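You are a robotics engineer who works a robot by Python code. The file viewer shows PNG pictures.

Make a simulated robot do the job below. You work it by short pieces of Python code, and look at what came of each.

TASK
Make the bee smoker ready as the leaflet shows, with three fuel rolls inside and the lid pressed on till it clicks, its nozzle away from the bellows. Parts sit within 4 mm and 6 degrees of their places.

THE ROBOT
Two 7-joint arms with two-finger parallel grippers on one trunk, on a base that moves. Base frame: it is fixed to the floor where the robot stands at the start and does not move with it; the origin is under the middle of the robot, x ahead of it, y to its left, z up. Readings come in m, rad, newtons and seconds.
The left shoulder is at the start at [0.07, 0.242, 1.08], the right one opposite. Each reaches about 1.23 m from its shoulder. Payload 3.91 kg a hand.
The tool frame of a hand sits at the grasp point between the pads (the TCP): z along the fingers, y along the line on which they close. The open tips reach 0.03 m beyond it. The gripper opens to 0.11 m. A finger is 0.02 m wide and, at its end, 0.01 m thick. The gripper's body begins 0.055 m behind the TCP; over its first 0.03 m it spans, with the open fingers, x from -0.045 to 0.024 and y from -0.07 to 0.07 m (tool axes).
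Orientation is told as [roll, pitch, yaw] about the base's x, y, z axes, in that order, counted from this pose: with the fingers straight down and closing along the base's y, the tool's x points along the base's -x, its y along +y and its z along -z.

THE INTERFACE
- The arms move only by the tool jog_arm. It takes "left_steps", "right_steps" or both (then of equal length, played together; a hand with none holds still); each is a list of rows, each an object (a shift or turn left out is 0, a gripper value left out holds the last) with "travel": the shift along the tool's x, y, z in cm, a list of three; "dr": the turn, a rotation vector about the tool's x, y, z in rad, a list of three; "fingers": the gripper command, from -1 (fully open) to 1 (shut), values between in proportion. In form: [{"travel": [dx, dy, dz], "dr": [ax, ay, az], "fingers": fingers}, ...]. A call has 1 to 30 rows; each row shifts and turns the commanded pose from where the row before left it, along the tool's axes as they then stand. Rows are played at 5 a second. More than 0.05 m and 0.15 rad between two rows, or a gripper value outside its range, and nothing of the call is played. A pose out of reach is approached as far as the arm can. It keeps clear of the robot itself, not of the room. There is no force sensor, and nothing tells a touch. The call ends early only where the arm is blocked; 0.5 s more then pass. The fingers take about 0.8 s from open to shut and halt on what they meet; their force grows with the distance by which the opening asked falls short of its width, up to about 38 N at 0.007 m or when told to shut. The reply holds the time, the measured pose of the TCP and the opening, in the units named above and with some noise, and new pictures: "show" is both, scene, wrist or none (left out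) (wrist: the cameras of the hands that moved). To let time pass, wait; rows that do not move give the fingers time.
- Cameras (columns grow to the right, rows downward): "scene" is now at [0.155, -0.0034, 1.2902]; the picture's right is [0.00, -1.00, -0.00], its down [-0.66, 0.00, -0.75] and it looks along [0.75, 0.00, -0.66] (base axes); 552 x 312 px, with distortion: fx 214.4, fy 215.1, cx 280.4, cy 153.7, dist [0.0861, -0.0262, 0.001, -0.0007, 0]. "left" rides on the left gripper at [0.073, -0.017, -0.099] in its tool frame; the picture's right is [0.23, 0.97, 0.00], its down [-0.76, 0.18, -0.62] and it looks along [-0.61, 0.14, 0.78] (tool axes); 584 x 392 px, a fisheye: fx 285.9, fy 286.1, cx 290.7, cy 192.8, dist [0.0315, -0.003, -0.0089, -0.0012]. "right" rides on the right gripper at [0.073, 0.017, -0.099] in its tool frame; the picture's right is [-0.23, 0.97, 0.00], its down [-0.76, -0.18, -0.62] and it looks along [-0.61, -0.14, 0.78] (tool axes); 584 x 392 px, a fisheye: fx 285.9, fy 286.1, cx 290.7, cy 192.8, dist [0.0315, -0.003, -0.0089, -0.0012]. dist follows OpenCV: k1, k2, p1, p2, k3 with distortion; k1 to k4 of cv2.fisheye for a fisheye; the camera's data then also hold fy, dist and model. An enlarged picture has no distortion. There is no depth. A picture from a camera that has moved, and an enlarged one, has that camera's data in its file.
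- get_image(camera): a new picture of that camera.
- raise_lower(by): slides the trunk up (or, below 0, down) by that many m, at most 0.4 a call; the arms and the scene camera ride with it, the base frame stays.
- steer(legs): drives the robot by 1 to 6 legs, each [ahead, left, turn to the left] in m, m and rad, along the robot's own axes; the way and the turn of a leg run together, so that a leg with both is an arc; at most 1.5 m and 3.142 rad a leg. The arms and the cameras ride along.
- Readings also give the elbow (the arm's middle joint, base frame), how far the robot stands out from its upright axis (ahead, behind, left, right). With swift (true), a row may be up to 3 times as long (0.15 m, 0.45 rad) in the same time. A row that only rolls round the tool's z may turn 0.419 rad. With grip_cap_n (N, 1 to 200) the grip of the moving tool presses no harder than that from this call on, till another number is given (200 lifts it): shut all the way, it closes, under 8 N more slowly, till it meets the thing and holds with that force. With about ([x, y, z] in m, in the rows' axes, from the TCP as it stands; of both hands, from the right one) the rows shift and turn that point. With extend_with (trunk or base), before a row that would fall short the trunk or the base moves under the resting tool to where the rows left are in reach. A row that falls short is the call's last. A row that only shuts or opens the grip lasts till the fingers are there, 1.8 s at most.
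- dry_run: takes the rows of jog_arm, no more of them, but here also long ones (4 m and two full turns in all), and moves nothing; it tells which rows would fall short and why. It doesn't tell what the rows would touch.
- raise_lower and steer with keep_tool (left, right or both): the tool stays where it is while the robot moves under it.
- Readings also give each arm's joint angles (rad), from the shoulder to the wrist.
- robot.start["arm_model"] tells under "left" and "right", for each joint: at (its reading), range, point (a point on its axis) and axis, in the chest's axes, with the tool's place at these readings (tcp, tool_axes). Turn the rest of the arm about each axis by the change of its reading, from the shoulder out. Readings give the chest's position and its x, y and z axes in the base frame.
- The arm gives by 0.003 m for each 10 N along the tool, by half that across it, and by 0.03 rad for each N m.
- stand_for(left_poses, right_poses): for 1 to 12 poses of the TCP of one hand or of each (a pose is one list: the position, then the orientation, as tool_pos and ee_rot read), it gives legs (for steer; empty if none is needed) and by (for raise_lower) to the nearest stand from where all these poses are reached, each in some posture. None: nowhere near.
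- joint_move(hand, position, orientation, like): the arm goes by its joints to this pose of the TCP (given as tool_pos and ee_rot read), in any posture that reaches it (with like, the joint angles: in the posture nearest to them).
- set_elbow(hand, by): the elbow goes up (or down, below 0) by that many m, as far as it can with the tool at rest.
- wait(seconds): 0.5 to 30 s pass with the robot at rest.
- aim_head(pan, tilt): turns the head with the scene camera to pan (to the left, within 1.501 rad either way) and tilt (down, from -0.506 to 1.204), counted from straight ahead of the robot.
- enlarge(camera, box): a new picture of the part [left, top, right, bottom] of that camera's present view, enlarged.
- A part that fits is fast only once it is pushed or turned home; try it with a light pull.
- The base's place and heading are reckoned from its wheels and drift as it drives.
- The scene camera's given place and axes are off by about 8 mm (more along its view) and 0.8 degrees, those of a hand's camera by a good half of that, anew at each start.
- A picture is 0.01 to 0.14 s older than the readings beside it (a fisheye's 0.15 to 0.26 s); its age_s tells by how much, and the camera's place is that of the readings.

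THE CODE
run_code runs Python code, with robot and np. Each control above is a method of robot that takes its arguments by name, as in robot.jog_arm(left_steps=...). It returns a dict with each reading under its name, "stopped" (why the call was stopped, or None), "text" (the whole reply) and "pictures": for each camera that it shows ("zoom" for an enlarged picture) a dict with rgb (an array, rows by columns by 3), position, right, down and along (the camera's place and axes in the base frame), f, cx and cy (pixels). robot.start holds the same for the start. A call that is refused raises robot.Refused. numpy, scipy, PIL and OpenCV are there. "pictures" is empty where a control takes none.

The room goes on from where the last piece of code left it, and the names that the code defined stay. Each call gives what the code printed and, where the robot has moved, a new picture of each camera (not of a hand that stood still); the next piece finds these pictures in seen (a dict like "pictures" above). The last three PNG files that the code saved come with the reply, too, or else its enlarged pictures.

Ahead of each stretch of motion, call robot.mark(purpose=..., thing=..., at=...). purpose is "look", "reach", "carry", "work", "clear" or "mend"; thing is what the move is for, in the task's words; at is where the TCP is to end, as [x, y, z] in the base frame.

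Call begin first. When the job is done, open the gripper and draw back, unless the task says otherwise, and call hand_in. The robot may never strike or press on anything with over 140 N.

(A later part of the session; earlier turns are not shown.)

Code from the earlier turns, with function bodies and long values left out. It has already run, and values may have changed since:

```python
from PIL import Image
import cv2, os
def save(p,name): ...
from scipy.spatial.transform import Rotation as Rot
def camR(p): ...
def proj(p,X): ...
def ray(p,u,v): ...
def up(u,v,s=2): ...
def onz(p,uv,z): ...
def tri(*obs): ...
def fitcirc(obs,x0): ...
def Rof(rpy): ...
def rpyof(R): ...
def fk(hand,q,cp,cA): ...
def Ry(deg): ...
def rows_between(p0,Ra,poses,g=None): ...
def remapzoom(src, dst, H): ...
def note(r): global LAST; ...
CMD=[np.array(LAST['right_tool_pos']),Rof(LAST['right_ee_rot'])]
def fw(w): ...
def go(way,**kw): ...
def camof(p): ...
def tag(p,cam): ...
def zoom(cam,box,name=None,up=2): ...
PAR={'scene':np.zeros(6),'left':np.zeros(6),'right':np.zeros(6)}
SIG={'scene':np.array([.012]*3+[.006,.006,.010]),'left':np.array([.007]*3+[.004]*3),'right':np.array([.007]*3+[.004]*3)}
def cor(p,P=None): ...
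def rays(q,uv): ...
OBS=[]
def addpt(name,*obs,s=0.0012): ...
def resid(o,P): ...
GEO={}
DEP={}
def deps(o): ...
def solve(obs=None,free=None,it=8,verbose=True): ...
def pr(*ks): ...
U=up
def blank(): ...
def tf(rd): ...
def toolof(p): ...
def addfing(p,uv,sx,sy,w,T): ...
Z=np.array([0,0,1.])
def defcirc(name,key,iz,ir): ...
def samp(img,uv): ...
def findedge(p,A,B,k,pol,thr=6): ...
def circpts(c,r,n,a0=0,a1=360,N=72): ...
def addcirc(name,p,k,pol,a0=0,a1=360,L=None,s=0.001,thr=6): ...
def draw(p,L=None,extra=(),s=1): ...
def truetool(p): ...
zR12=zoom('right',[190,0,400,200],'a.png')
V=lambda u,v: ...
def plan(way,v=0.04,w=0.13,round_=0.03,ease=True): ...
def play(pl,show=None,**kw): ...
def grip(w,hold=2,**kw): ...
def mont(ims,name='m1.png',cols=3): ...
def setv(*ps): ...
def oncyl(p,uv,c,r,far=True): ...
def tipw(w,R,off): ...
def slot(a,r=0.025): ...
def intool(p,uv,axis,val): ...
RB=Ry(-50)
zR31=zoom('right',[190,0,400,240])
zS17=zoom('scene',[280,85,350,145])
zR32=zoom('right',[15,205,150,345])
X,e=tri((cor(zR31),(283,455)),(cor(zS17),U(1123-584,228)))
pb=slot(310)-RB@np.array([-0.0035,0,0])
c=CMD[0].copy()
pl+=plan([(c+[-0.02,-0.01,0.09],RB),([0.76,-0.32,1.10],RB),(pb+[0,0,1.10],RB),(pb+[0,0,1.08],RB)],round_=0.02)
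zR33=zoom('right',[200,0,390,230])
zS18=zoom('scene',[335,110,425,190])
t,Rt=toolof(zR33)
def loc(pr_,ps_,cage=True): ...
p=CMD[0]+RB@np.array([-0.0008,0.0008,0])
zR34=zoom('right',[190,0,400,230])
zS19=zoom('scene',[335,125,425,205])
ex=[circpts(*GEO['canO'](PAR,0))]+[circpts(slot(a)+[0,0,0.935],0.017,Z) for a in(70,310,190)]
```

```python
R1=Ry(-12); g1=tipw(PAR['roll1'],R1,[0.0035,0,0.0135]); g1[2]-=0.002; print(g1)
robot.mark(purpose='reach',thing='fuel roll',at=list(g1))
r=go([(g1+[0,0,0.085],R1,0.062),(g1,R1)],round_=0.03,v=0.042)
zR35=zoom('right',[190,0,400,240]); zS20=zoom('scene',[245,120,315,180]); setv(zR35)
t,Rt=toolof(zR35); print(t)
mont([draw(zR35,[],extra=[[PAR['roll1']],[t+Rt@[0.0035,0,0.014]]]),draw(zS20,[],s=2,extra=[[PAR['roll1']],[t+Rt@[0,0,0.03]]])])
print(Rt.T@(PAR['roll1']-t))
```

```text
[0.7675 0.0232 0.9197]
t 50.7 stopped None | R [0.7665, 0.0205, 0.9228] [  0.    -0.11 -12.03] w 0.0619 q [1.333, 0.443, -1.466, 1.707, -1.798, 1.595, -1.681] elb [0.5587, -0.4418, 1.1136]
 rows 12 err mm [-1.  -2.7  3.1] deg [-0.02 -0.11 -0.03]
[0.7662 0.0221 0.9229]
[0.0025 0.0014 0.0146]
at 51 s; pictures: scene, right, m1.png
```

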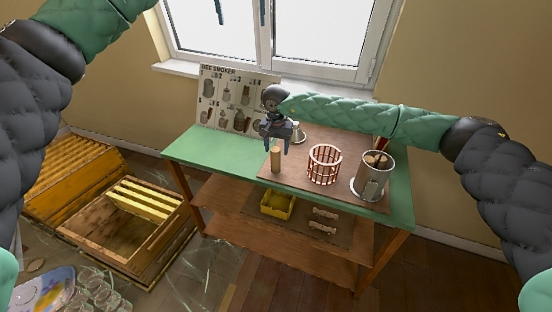

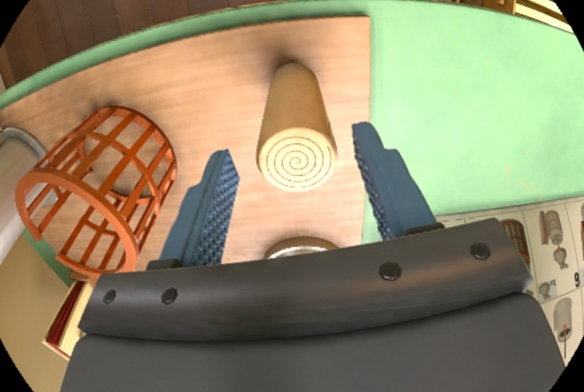

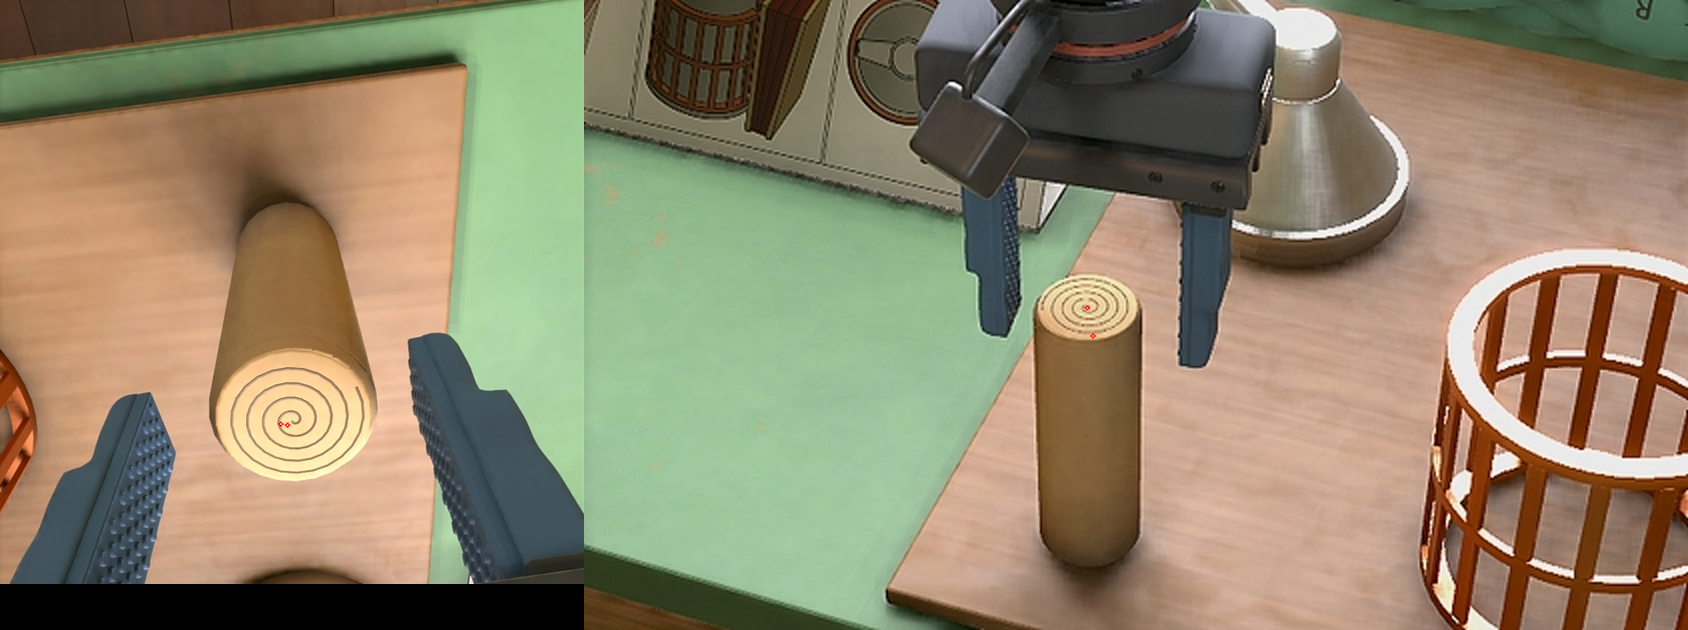

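```python
addpt('roll1',(zR35,(294,420)),(zS20,U(1087-584,308))); addpt('cNL',(zR35,(465,65)),(zS20,U(887-584,591)))
r=go([(CMD[0]+R1@np.array([0,0.003,0.0015]),R1)],ease=False)
grip(0,hold=2)
RA=Ry(10); pa=slot(190)-RA@np.array([0.0037,0,0]); print(pa)
robot.mark(purpose='carry',thing='fuel roll',at=[pa[0],pa[1],0.947])
c=CMD[0].copy()
pl=[(c+[0,0,0.006],R1,1.0),(c+[0,0,0.02],R1,1.0)]
CMD[0]=c+[0,0,0.02]; pl+=plan([(c+[-0.01,-0.02,0.12],Ry(-8)),([0.665,-0.24,1.105],Ry(7)),(pa+[0,0,1.105],RA),(pa+[0,0,1.08],RA)],round_=0.02); CMD[0]=c
play(pl)
zR36=zoom('right',[200,0,390,230]); zS21=zoom('scene',[335,115,425,195]); setv(zR36)
t,Rt=toolof(zR36); print(t)
loc(zR36,zS21)
ex=[circpts(slot(190)+[0,0,z],0.019,Z) for z in (0.951,1.063)]+[circpts(*GEO['canO'](PAR,0))]
mont([draw(zR36,[],extra=ex),draw(zS21,[],s=2,extra=ex)])
```

```text
t 51.4 stopped None | R [0.7667, 0.0257, 0.9214] [  0.    -0.11 -12.03] w 0.0619 q [1.333, 0.436, -1.468, 1.7, -1.798, 1.593, -1.681] elb [0.5599, -0.438, 1.112]
 rows 1 err mm [-1.4 -0.4  3.2] deg [-0.02 -0.11 -0.03]
t 52.5 stopped None | R [0.7666, 0.0259, 0.9196] [ -0.06   0.   -12.09] w 0.0378 q [1.332, 0.435, -1.47, 1.698, -1.798, 1.595, -1.681] elb [0.5604, -0.4388, 1.1137]
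[ 0.6616 -0.3236  0.    ]
t 56.8 stopped None | R [0.6638, -0.3235, 1.0813] [ 0.    0.   10.03] w 0.0378 q [1.435, 1.105, -1.304, 2.089, -1.562, 1.723, -2.34] elb [0.3431, -0.7098, 1.201]
 rows 16 err mm [2.2 0.1 1.3] deg [0.   0.   0.03]
[ 0.6629 -0.3232  1.0818]
right_0.5871_-0.3192_1.1796_-0.0339 [-0.     -0.0007 -0.0002 -0.0016 -0.     -0.0001] +- [1.1 1.1 1.2 0.3 0.3 0.3]
scene_0.1574_-0.0026_1.4386_0.0027 [-0.0001  0.0002  0.0001  0.      0.      0.    ] +- [0.5 0.5 1.  0.4 0.4 0.4]
at 57 s; pictures: scene, right, m1.png
```

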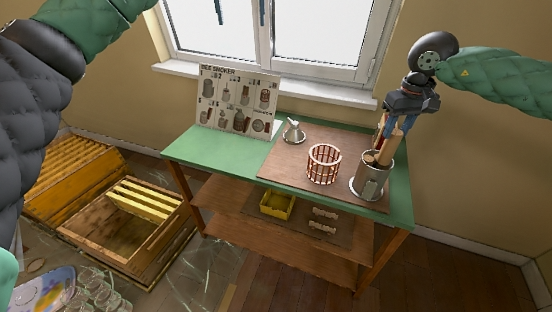

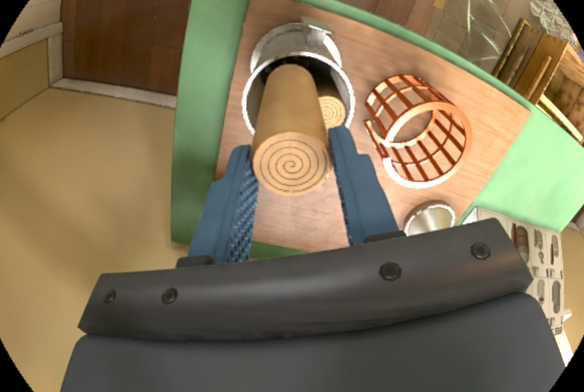

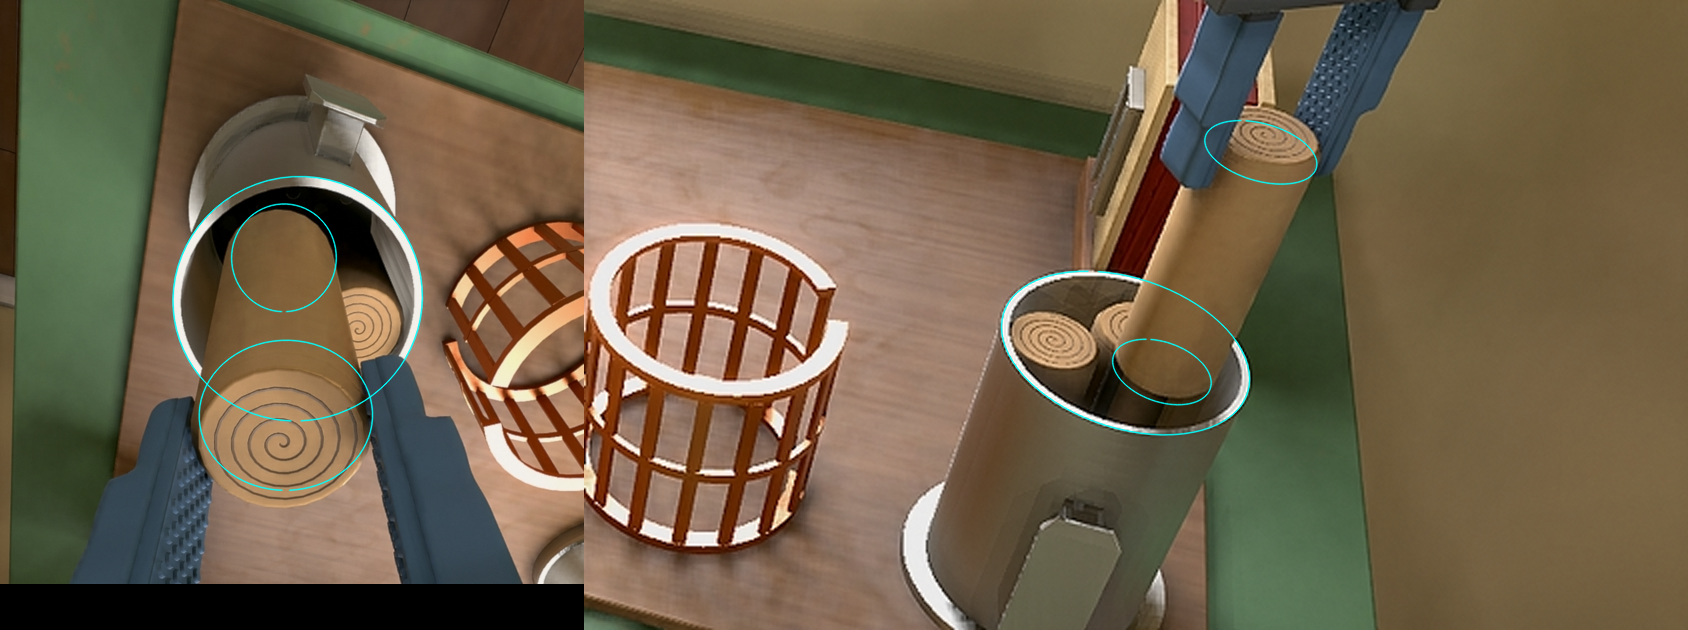

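```python
p=CMD[0]+np.array([-0.0022,-0.0006,0])
play(plan([([p[0],p[1],1.075],RA),([p[0],p[1],0.9455],RA)],v=0.022,round_=0.002))
robot.mark(purpose='clear',thing='fuel roll',at=[p[0],p[1],1.01])
grip(0.043,hold=0)
r=go([([p[0],p[1],1.01],RA)],v=0.03)
zR37=zoom('right',[190,0,400,230]); zS22=zoom('scene',[335,125,425,205]); setv(zR37); loc(zR37,zS22)
zR38=zoom('right',[360,40,520,220])
ex=[circpts(*GEO['canO'](PAR,0))]+[circpts(slot(a)+[0,0,0.935],0.017,Z) for a in(70,310,190)]
mont([draw(zR37,[],extra=ex),draw(zS22,[],s=2,extra=ex)])
```

```text
t 58.9 stopped None | R [0.6597, -0.3218, 0.948] [ 0.   -0.11 10.03] w 0.0378 q [1.281, 1.108, -1.395, 2.084, -1.733, 1.555, -2.351] elb [0.3329, -0.7084, 1.1528]
 rows 8 err mm [0.3 2.4 2.5] deg [ 0.02 -0.11  0.03]
t 59.6 stopped None | R [0.6598, -0.3218, 0.9484] [ 0.06  0.   10.03] w 0.0428 q [1.281, 1.108, -1.395, 2.084, -1.731, 1.555, -2.353] elb [0.3329, -0.7084, 1.1528]
t 60.9 stopped None | R [0.6591, -0.3224, 1.0117] [ 0.06  0.   10.03] w 0.0428 q [1.346, 1.112, -1.339, 2.101, -1.649, 1.641, -2.342] elb [0.3376, -0.7113, 1.1736]
 rows 4 err mm [-0.3  1.8  1.7] deg [0.06 0.01 0.03]
right_0.5834_-0.3186_1.1118_-0.0314 [-0.0005  0.      0.0001 -0.0002 -0.0006 -0.0013] +- [1.1 1.2 1.2 0.2 0.3 0.3]
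scene_0.1572_-0.0028_1.4376_0.0028 [-0.0003  0.      0.      0.      0.      0.    ] +- [0.5 0.5 0.9 0.4 0.4 0.4]
at 61 s; pictures: scene, right, m1.png
```

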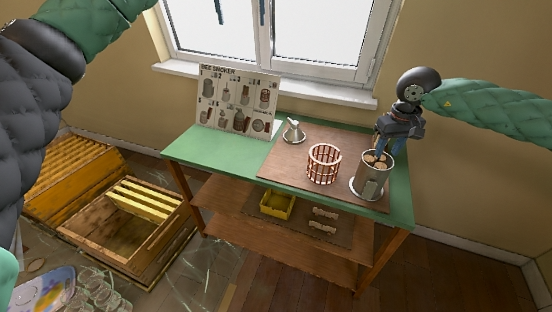

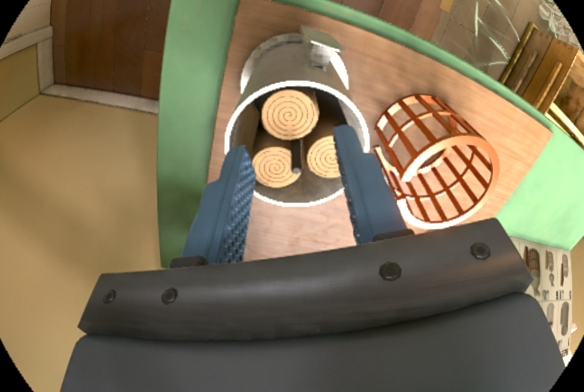

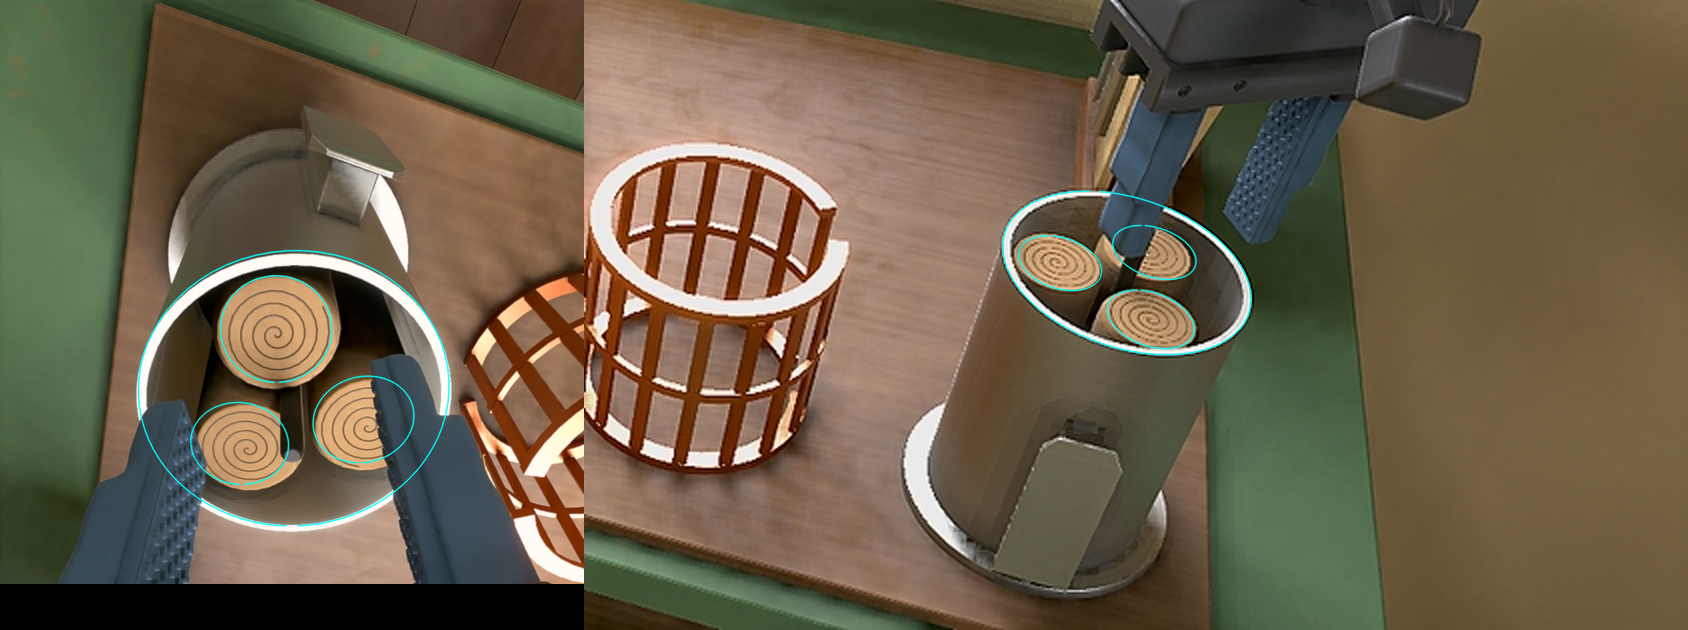

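```python
addpt('gNi',(zS22,U(828-584,243))); addpt('gNo',(zS22,U(848-584,242))); addpt('gFo',(zS22,U(837-584,208))); addpt('gFi',(zS22,U(821-584,209)))
addpt('cNR',(zR37,(157,5)),(zR12,U(279,0)) ) if False else None
for k in (4,3):
    addcirc('cageO',zR38,k,0); addcirc('cageI',zR38,k,0)
    for p in (zR37,zR34): addcirc('canO',p,k,0); addcirc('canI',p,k,1)
    for p in (zS22,zS19):
        addcirc('canO',p,3,-1); addcirc('canI',p,3,1); addcirc('cageO',p,3,-1); addcirc('cageI',p,3,1)
    solve(it=2,verbose=k==3)
pr('can','cage','right','scene','gNi','gFi','gNo','gFo')
ang=lambda X,c:np.degrees(np.arctan2(X[1]-c[1],X[0]-c[0]))
print([round(ang(PAR[k],PAR['cage']),2) for k in('gNi','gFi','gNo','gFo')],[round(np.linalg.norm(PAR[k][:2]-PAR['cage'][:2]),4) for k in('gNi','gFi','gNo','gFo')])
print([round(ang(PAR[k],PAR['can']),2) for k in('railL','railR','railLb','railRb','neckL','neckR')])
Image.fromarray(draw(zR38,s=2)).save('m1.png')
```

```text
big pt roll1 left_0.8251_0.1045_1.2574_0.1424 2.6
 big pt roll2 left_0.8251_0.1045_1.2574_0.1424 2.0
 big circ cageI left_0.8257_0.1060_1.4064_0.1428 2.1
 big circ cageO right_0.5834_-0.3186_1.1118_-0.0314 2.4
 big circ canO right_0.5834_-0.3186_1.1118_-0.0314 2.9
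can [ 0.6827 -0.3198  0.9399  0.0498  0.0467] +- [0.4 0.3 0.8 0.1 0.1]
cage [ 0.7513 -0.1636  0.8997  0.0599  0.0506] +- [0.4 0.4 0.9 0.1 0.1]
right [-0.0054  0.004  -0.0059 -0.0012 -0.0003  0.0013] +- [1.4 1.5 1.2 0.3 0.5 0.8]
scene [-0.0195 -0.0048 -0.0139  0.0005  0.0009  0.0001] +- [1.6 1.9 1.4 1.6 1.4 1.3]
gNi [ 0.7418 -0.2136  0.9001] +- [0.5 0.5 1. ]
gFi [ 0.7634 -0.2133  0.9001] +- [0.6 0.5 1. ]
gNo [ 0.7403 -0.2223  0.9   ] +- [0.5 0.5 1. ]
gFo [ 0.7652 -0.2216  0.8996] +- [0.6 0.5 1. ]
[np.float64(-100.81), np.float64(-76.36), np.float64(-100.64), np.float64(-76.52)] [np.float64(0.0509), np.float64(0.0511), np.float64(0.0596), np.float64(0.0596)]
[np.float64(172.69), np.float64(146.88), np.float64(173.12), np.float64(146.88), np.float64(168.76), np.float64(150.56)]
at 61 s; pictures: m1.png
```

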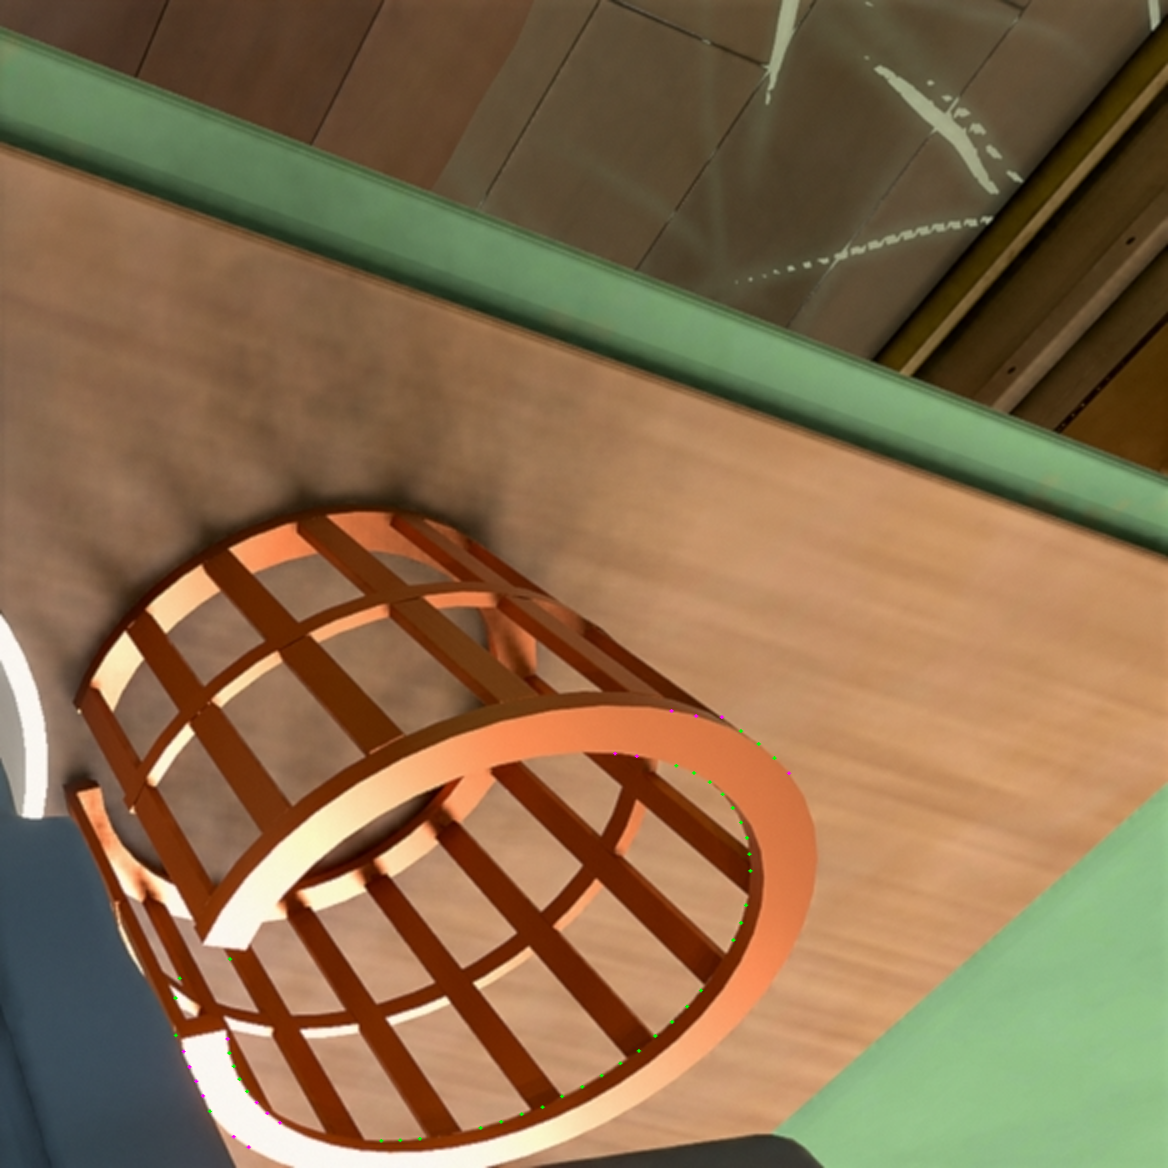

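```python
zR39=zoom('right',[360,40,520,220])
print(zR38['age_s'],zR39['age_s'],zR38['position'],zR39['position'])
OBS[:]=[o for o in OBS if o[2] not in ()] if False else [o for o in OBS if not any(o[2] is p for p in (zR38,zR37,zR34))]
solve(it=2,verbose=False); PAR[zR38['view']]=np.zeros(6)
ex=[circpts(*GEO['cageO'](PAR,0)),circpts(*GEO['cageI'](PAR,0)),circpts(*GEO['canO'](PAR,0))]
mont([draw(zR38,[],extra=ex),draw(zR39,[],extra=ex),cv2.absdiff(zR38['rgb'],zR39['rgb'])])
pr('can','cage','right','scene')
```

```text
0.175 0.175 [ 0.5834 -0.3186  1.1118] [ 0.5834 -0.3186  1.1118]
can [ 0.6825 -0.3198  0.9397  0.0499  0.0468] +- [0.4 0.4 0.9 0.1 0.1]
cage [ 0.7512 -0.1636  0.8995  0.0599  0.0506] +- [0.4 0.4 0.9 0.1 0.1]
right [-0.0032  0.0036 -0.0065 -0.0011  0.0001  0.0014] +- [1.5 1.6 1.3 0.3 0.5 0.8]
scene [-0.0199 -0.0044 -0.0137  0.      0.0008  0.0001] +- [1.6 2.  1.4 1.6 1.5 1.3]
at 61 s; pictures: m1.png
```

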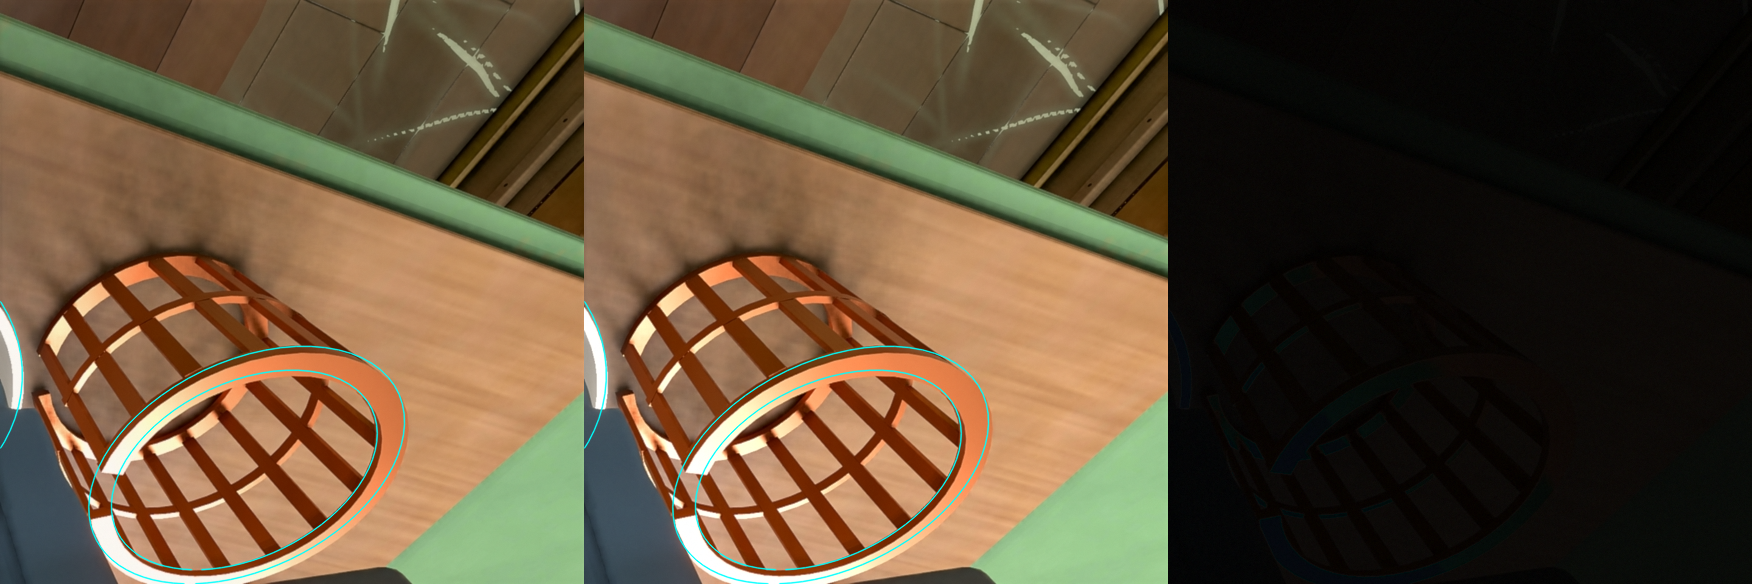

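```python
def still(pl,n=1): return pl+[pl[-1]]*n
def dirv(a): return np.array([np.cos(np.radians(a)),np.sin(np.radians(a)),0])
RG=Ry(1.4); gc=np.array([*PAR['cage'][:2],0.9135])+0.0552*dirv(91.4); print(gc)
robot.mark(purpose='reach',thing='cage',at=list(gc))
play(still(plan([(gc+[0,0,0.075],RG,0.035),(gc,RG)],round_=0.025)))
zR40=zoom('right',[110,30,370,250]); zS23=zoom('scene',[290,125,360,190]); setv(zR40)
t,Rt=toolof(zR40); print(t)
ex=[circpts(*GEO['cageO'](PAR,0)),circpts(*GEO['cageI'](PAR,0)),[t+Rt@[0,0,0.017]]]
mont([draw(zR40,[],extra=ex,s=1.4),draw(zS23,[],s=2,extra=ex)])
```

```text
[ 0.7499 -0.1084  0.9135]
t 63.8 stopped None | R [0.75, -0.1109, 0.9146] [ 0.   -0.11  1.38] w 0.0353 q [1.286, 0.672, -1.433, 1.838, -1.808, 1.585, -2.018] elb [0.4994, -0.5509, 1.1126]
 rows 10 err mm [ 0.1 -2.5  1.1] deg [ 0.   -0.11 -0.02]
[ 0.7498 -0.1104  0.9143]
at 64 s; pictures: scene, right, m1.png
```

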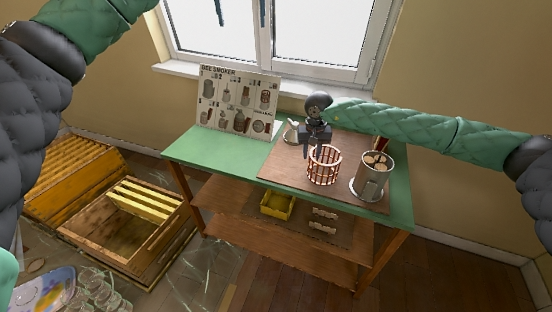

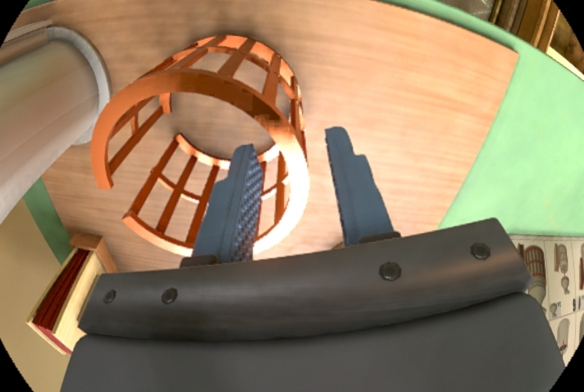

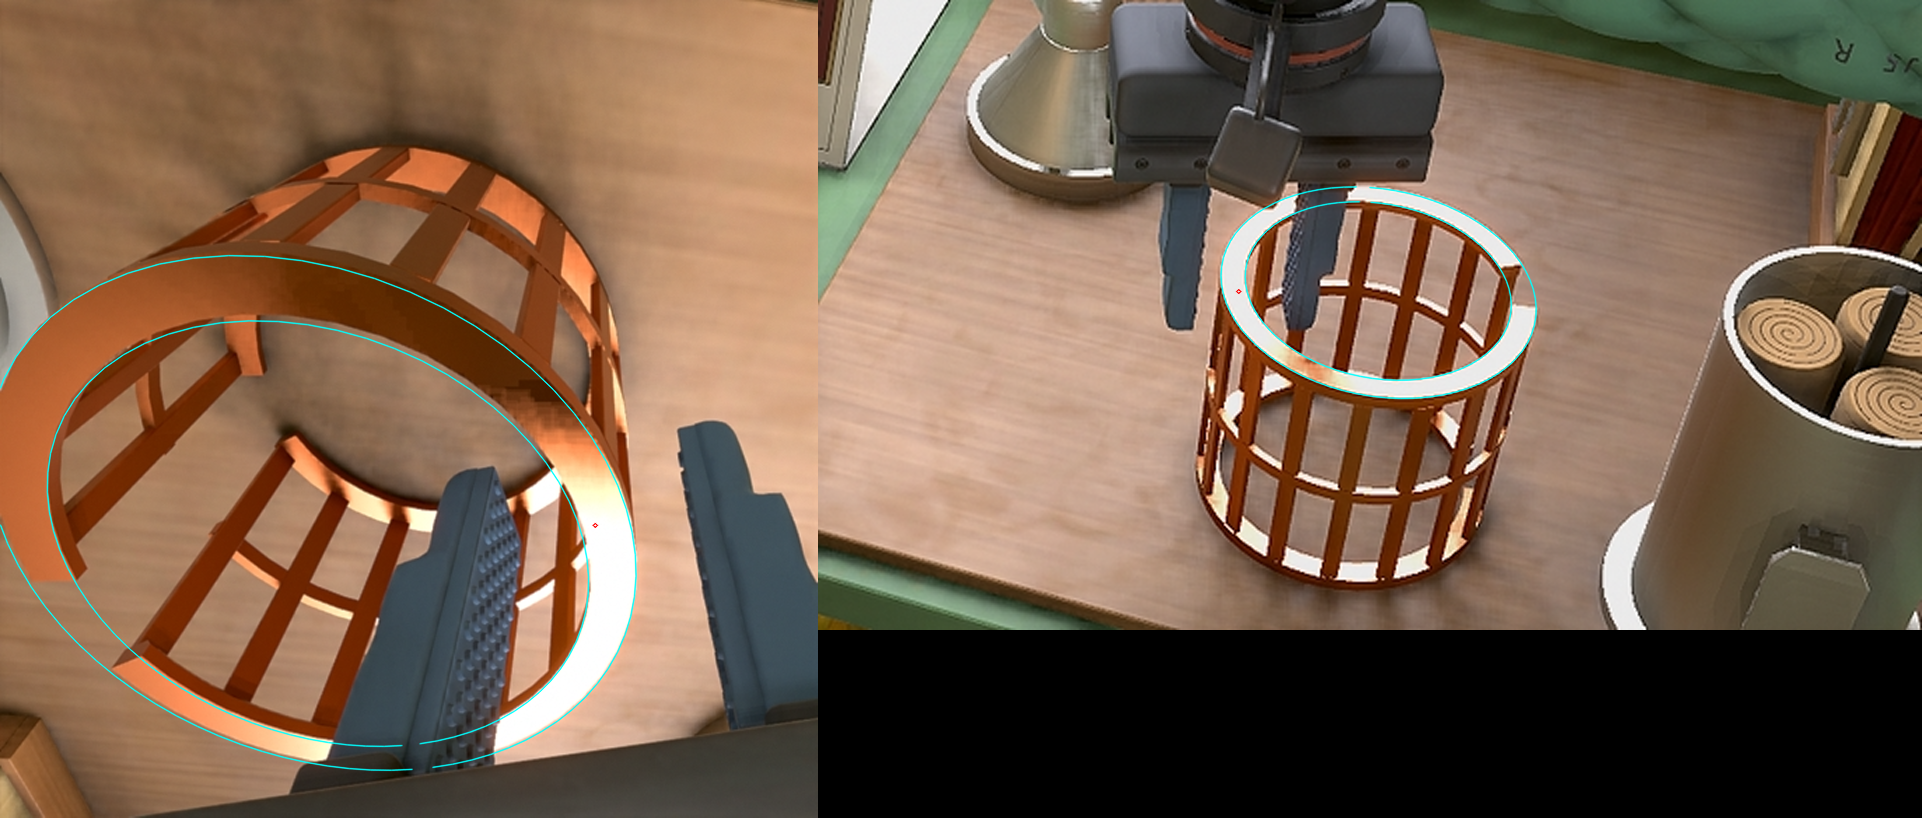

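```python
r=go([(CMD[0]+np.array([0,0.0015,0]),RG)],ease=False)
grip(0,hold=3)
zR41=zoom('right',[110,30,370,250])
robot.mark(purpose='carry',thing='cage',at=[0.7345,-0.339,0.975])
play(still(plan([(CMD[0]+[0,0,0.04],RG)],v=0.012)))
zR42=zoom('right',[110,30,370,250]); zS24=zoom('scene',[290,120,360,185]); setv(zR41,zR42)
mont([zR41['rgb'],zR42['rgb'],cv2.addWeighted(zR41['rgb'],.5,zR42['rgb'],.5,0),draw(zS24,[],s=2)])
```

```text
t 64.2 stopped None | R [0.7511, -0.1092, 0.9129] [ 0.   -0.11  1.38] w 0.0353 q [1.286, 0.668, -1.433, 1.834, -1.81, 1.583, -2.018] elb [0.5007, -0.5518, 1.1104]
 rows 1 err mm [ 1.2 -2.3 -0.6] deg [ 0.   -0.11 -0.02]
t 65.6 stopped None | R [0.7525, -0.1083, 0.9135] [0.11 0.   1.32] w 0.0091 q [1.286, 0.667, -1.433, 1.834, -1.808, 1.585, -2.018] elb [0.5031, -0.5466, 1.1124]
t 67.0 stopped None | R [0.7506, -0.1059, 0.9555] [ 0.11 -0.11  1.38] w 0.0091 q [1.325, 0.668, -1.407, 1.852, -1.766, 1.625, -2.004] elb [0.5086, -0.5492, 1.1304]
 rows 6 err mm [0.7 1.  2. ] deg [ 0.12 -0.11 -0.02]
at 67 s; pictures: scene, right, m1.png
```

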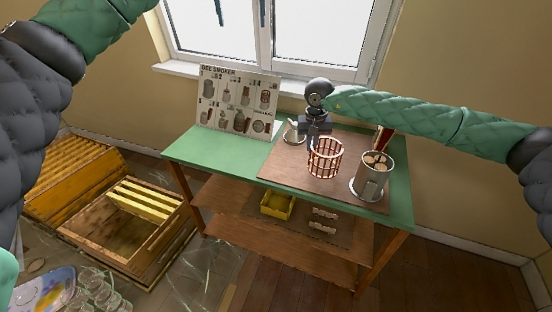

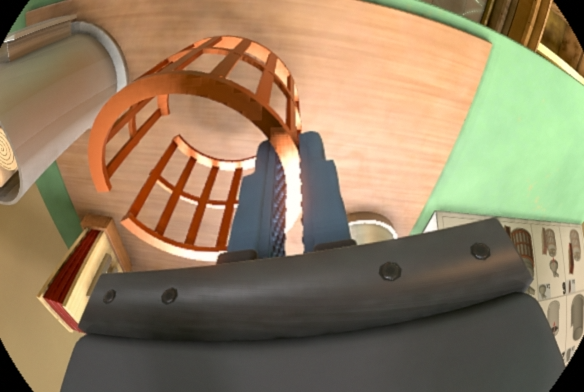

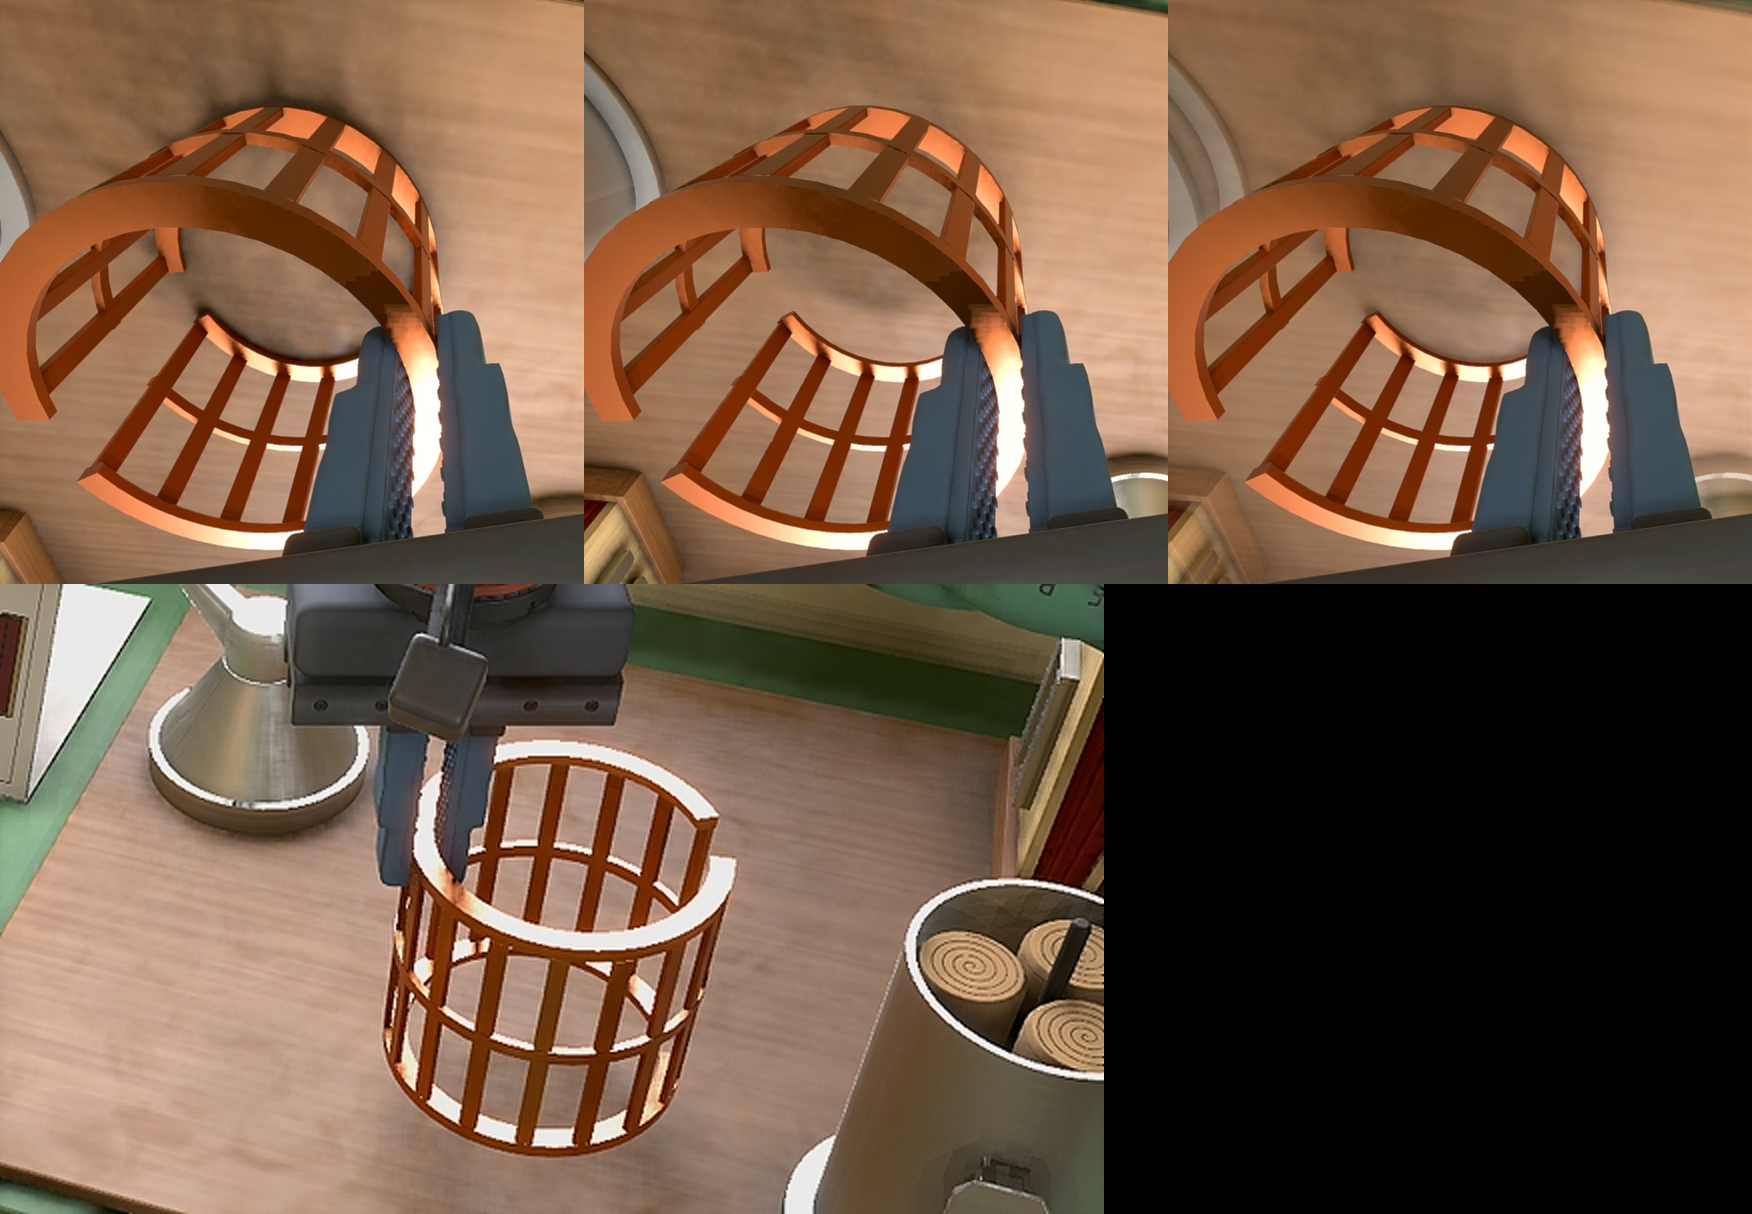

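```python
def poseR(a): return Rot.from_rotvec([a[3],a[4],0]).as_matrix()@Rot.from_euler('z',a[5]).as_matrix()
def hcirc(name,key,r,z):
    GEO[name]=lambda P,p:(P[key][:3]+poseR(P[key])@np.array([0,0,z]),r,poseR(P[key])[:,2]); DEP[name]=[key]
def hpt(name,key,X):
    GEO[name]=lambda P,p:P[key][:3]+poseR(P[key])@np.array(X); DEP[name]=[key]
def W(key,X): return PAR[key][:3]+np.atleast_2d(X)@poseR(PAR[key]).T
# cage frame: origin top centre, +x through the gap
hcirc('chO','ch',0.0598,0); hcirc('chI','ch',0.0507,0); hcirc('chBo','ch',0.0596,-0.110); hcirc('chBi','ch',0.0508,-0.105)
for n,r_,a,z in [('cNo',.0596,-12.1,0),('cNi',.051,-12.1,0),('cFo',.0596,12.1,0),('cFi',.051,12.1,0)]: hpt(n,'ch',r_*dirv(a)+[0,0,z])
t,Rt=toolof(zR42); hp=dict(zR42,view='right_fixed')
PAR['ch']=np.array([*(t+Rt@[0,-0.0548,0.015]),0,0,np.radians(-88.6)])
L=[('gpt','cNo',hp,np.array([[607-584,419.]]),.003),('gpt','cFo',hp,np.array([[662-584,479.]]),.003),('gpt','cNi',hp,np.array([[631-584,419.]]),.003)]
PAR[zS24['view']]=np.zeros(6); SIG[zS24['view']]=np.array([.0012]*3+[.001]*3)
for k in (8,4,2.5):
    addcirc('chO',hp,k,0,L=L,a0=180,a1=258); addcirc('chI',hp,k,0,L=L,a0=130,a1=230); addcirc('chO',hp,k,0,L=[] ); addcirc('chBo',hp,k,0,L=L,a0=120,a1=200)
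    addcirc('chO',zS24,min(k,5),-1,L=L); addcirc('chI',zS24,min(k,5),1,L=L); addcirc('chBo',zS24,min(k,4),0,L=L,a0=110,a1=220)
    solve(L,free=lambda k:k in('ch',zS24['view']),it=4,verbose=k<3)
pr('ch',zS24['view']); print(np.degrees(PAR['ch'][3:]),Rt.T@(PAR['ch'][:3]-t),np.degrees(rpyof(Rt)))
ex=[circpts(*GEO[n](PAR,0)) for n in('chO','chI','chBo','chBi')]
mont([draw(hp,L,extra=ex,s=1.4),draw(zS24,L,s=2,extra=ex)])
```

```text
big circ chBo right_fixed 2.1
ch [ 0.7514 -0.1607  0.9385 -0.0068 -0.001  -1.5243] +- [0.1 0.2 0.3 1.9 1.2 6.8]
scene_0.1590_-0.0004_1.4425_0.0018 [-0.0003 -0.0007 -0.0001 -0.0006  0.0004  0.0004] +- [0.9 0.9 1.2 0.7 0.7 0.9]
[ -0.3912  -0.0564 -87.3365] [ 0.0002 -0.0554  0.0161] [ 0.0966 -0.084   1.3694]
at 67 s; pictures: m1.png
```

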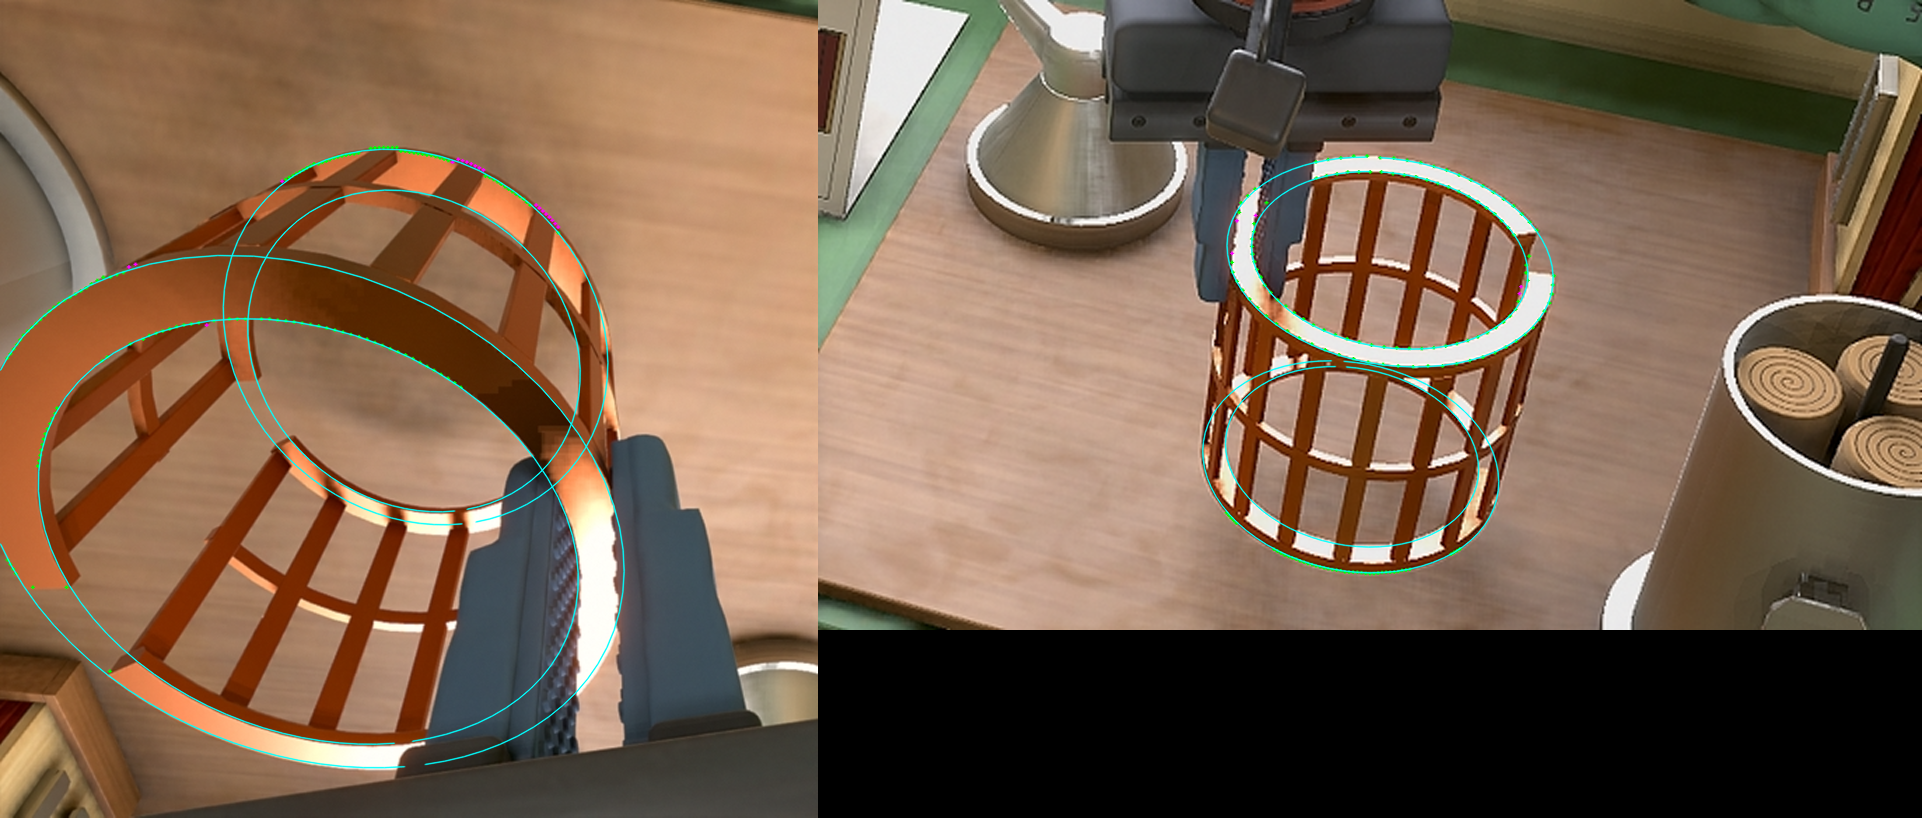

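```python
RP=Ry(-110.8); pp=np.array([*PAR['can'][:2],0])-RP@np.array([0.0002,-0.0554,0]); print(pp)
c=CMD[0].copy()
pl=plan([([c[0]+0.005,c[1]-0.01,1.10],Ry(-25)),(pp+[0,0,1.112],RP),(pp+[0,0,1.073],RP)],round_=0.02,v=0.035,w=0.12)
for p_,R_,f in pl:
    cc=p_+R_@np.array([0,-0.0554,0.126]); print(cc.round(3),round(np.linalg.norm(cc[:2]-PAR['can'][:2]),3))
blank()
```

```text
[ 0.7343 -0.3397  0.    ]
[ 0.749 -0.163  0.841] 0.17
[ 0.745 -0.165  0.874] 0.167
[ 0.74  -0.166  0.907] 0.164
[ 0.736 -0.167  0.94 ] 0.162
[ 0.731 -0.169  0.968] 0.158
[ 0.725 -0.181  0.975] 0.145
[ 0.718 -0.194  0.976] 0.131
[ 0.711 -0.207  0.977] 0.117
[ 0.706 -0.219  0.978] 0.103
[ 0.7   -0.231  0.979] 0.091
[ 0.696 -0.242  0.979] 0.078
[ 0.692 -0.254  0.98 ] 0.067
[ 0.688 -0.264  0.981] 0.056
[ 0.686 -0.275  0.982] 0.045
[ 0.684 -0.286  0.983] 0.034
[ 0.683 -0.296  0.984] 0.023
[ 0.682 -0.307  0.985] 0.013
[ 0.683 -0.317  0.983] 0.003
[ 0.682 -0.32   0.959] 0.0
[ 0.682 -0.32   0.947] 0.0
at 67 s; pictures: a.png
```

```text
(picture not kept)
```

```python
play(still(pl))
zR43=zoom('right',[110,0,370,250]); zS25=zoom('scene',[340,118,425,200]); setv(zR43)
t,Rt=toolof(zR43); print(t)
PAR['ch']=np.array([*(t+Rt@[0.0002,-0.0554,0.0161]),0,0,np.radians(159.8)])
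ex=[circpts(*GEO[n](PAR,0)) for n in('chO','chBo','canO')]
mont([draw(zR43,[],extra=ex,s=1.4),draw(zS25,[],s=2)])
```

```text
t 72.2 stopped None | R [0.7345, -0.3383, 1.0737] [   0.      0.06 -110.47] w 0.0091 q [1.388, 1.03, -1.26, 1.918, -1.616, 1.738, -0.346] elb [0.3751, -0.6862, 1.187]
 rows 21 err mm [0.2 1.4 0.7] deg [ 0.05 -0.02  0.33]
[ 0.7347 -0.3391  1.075 ]
at 72 s; pictures: scene, right, m1.png
```

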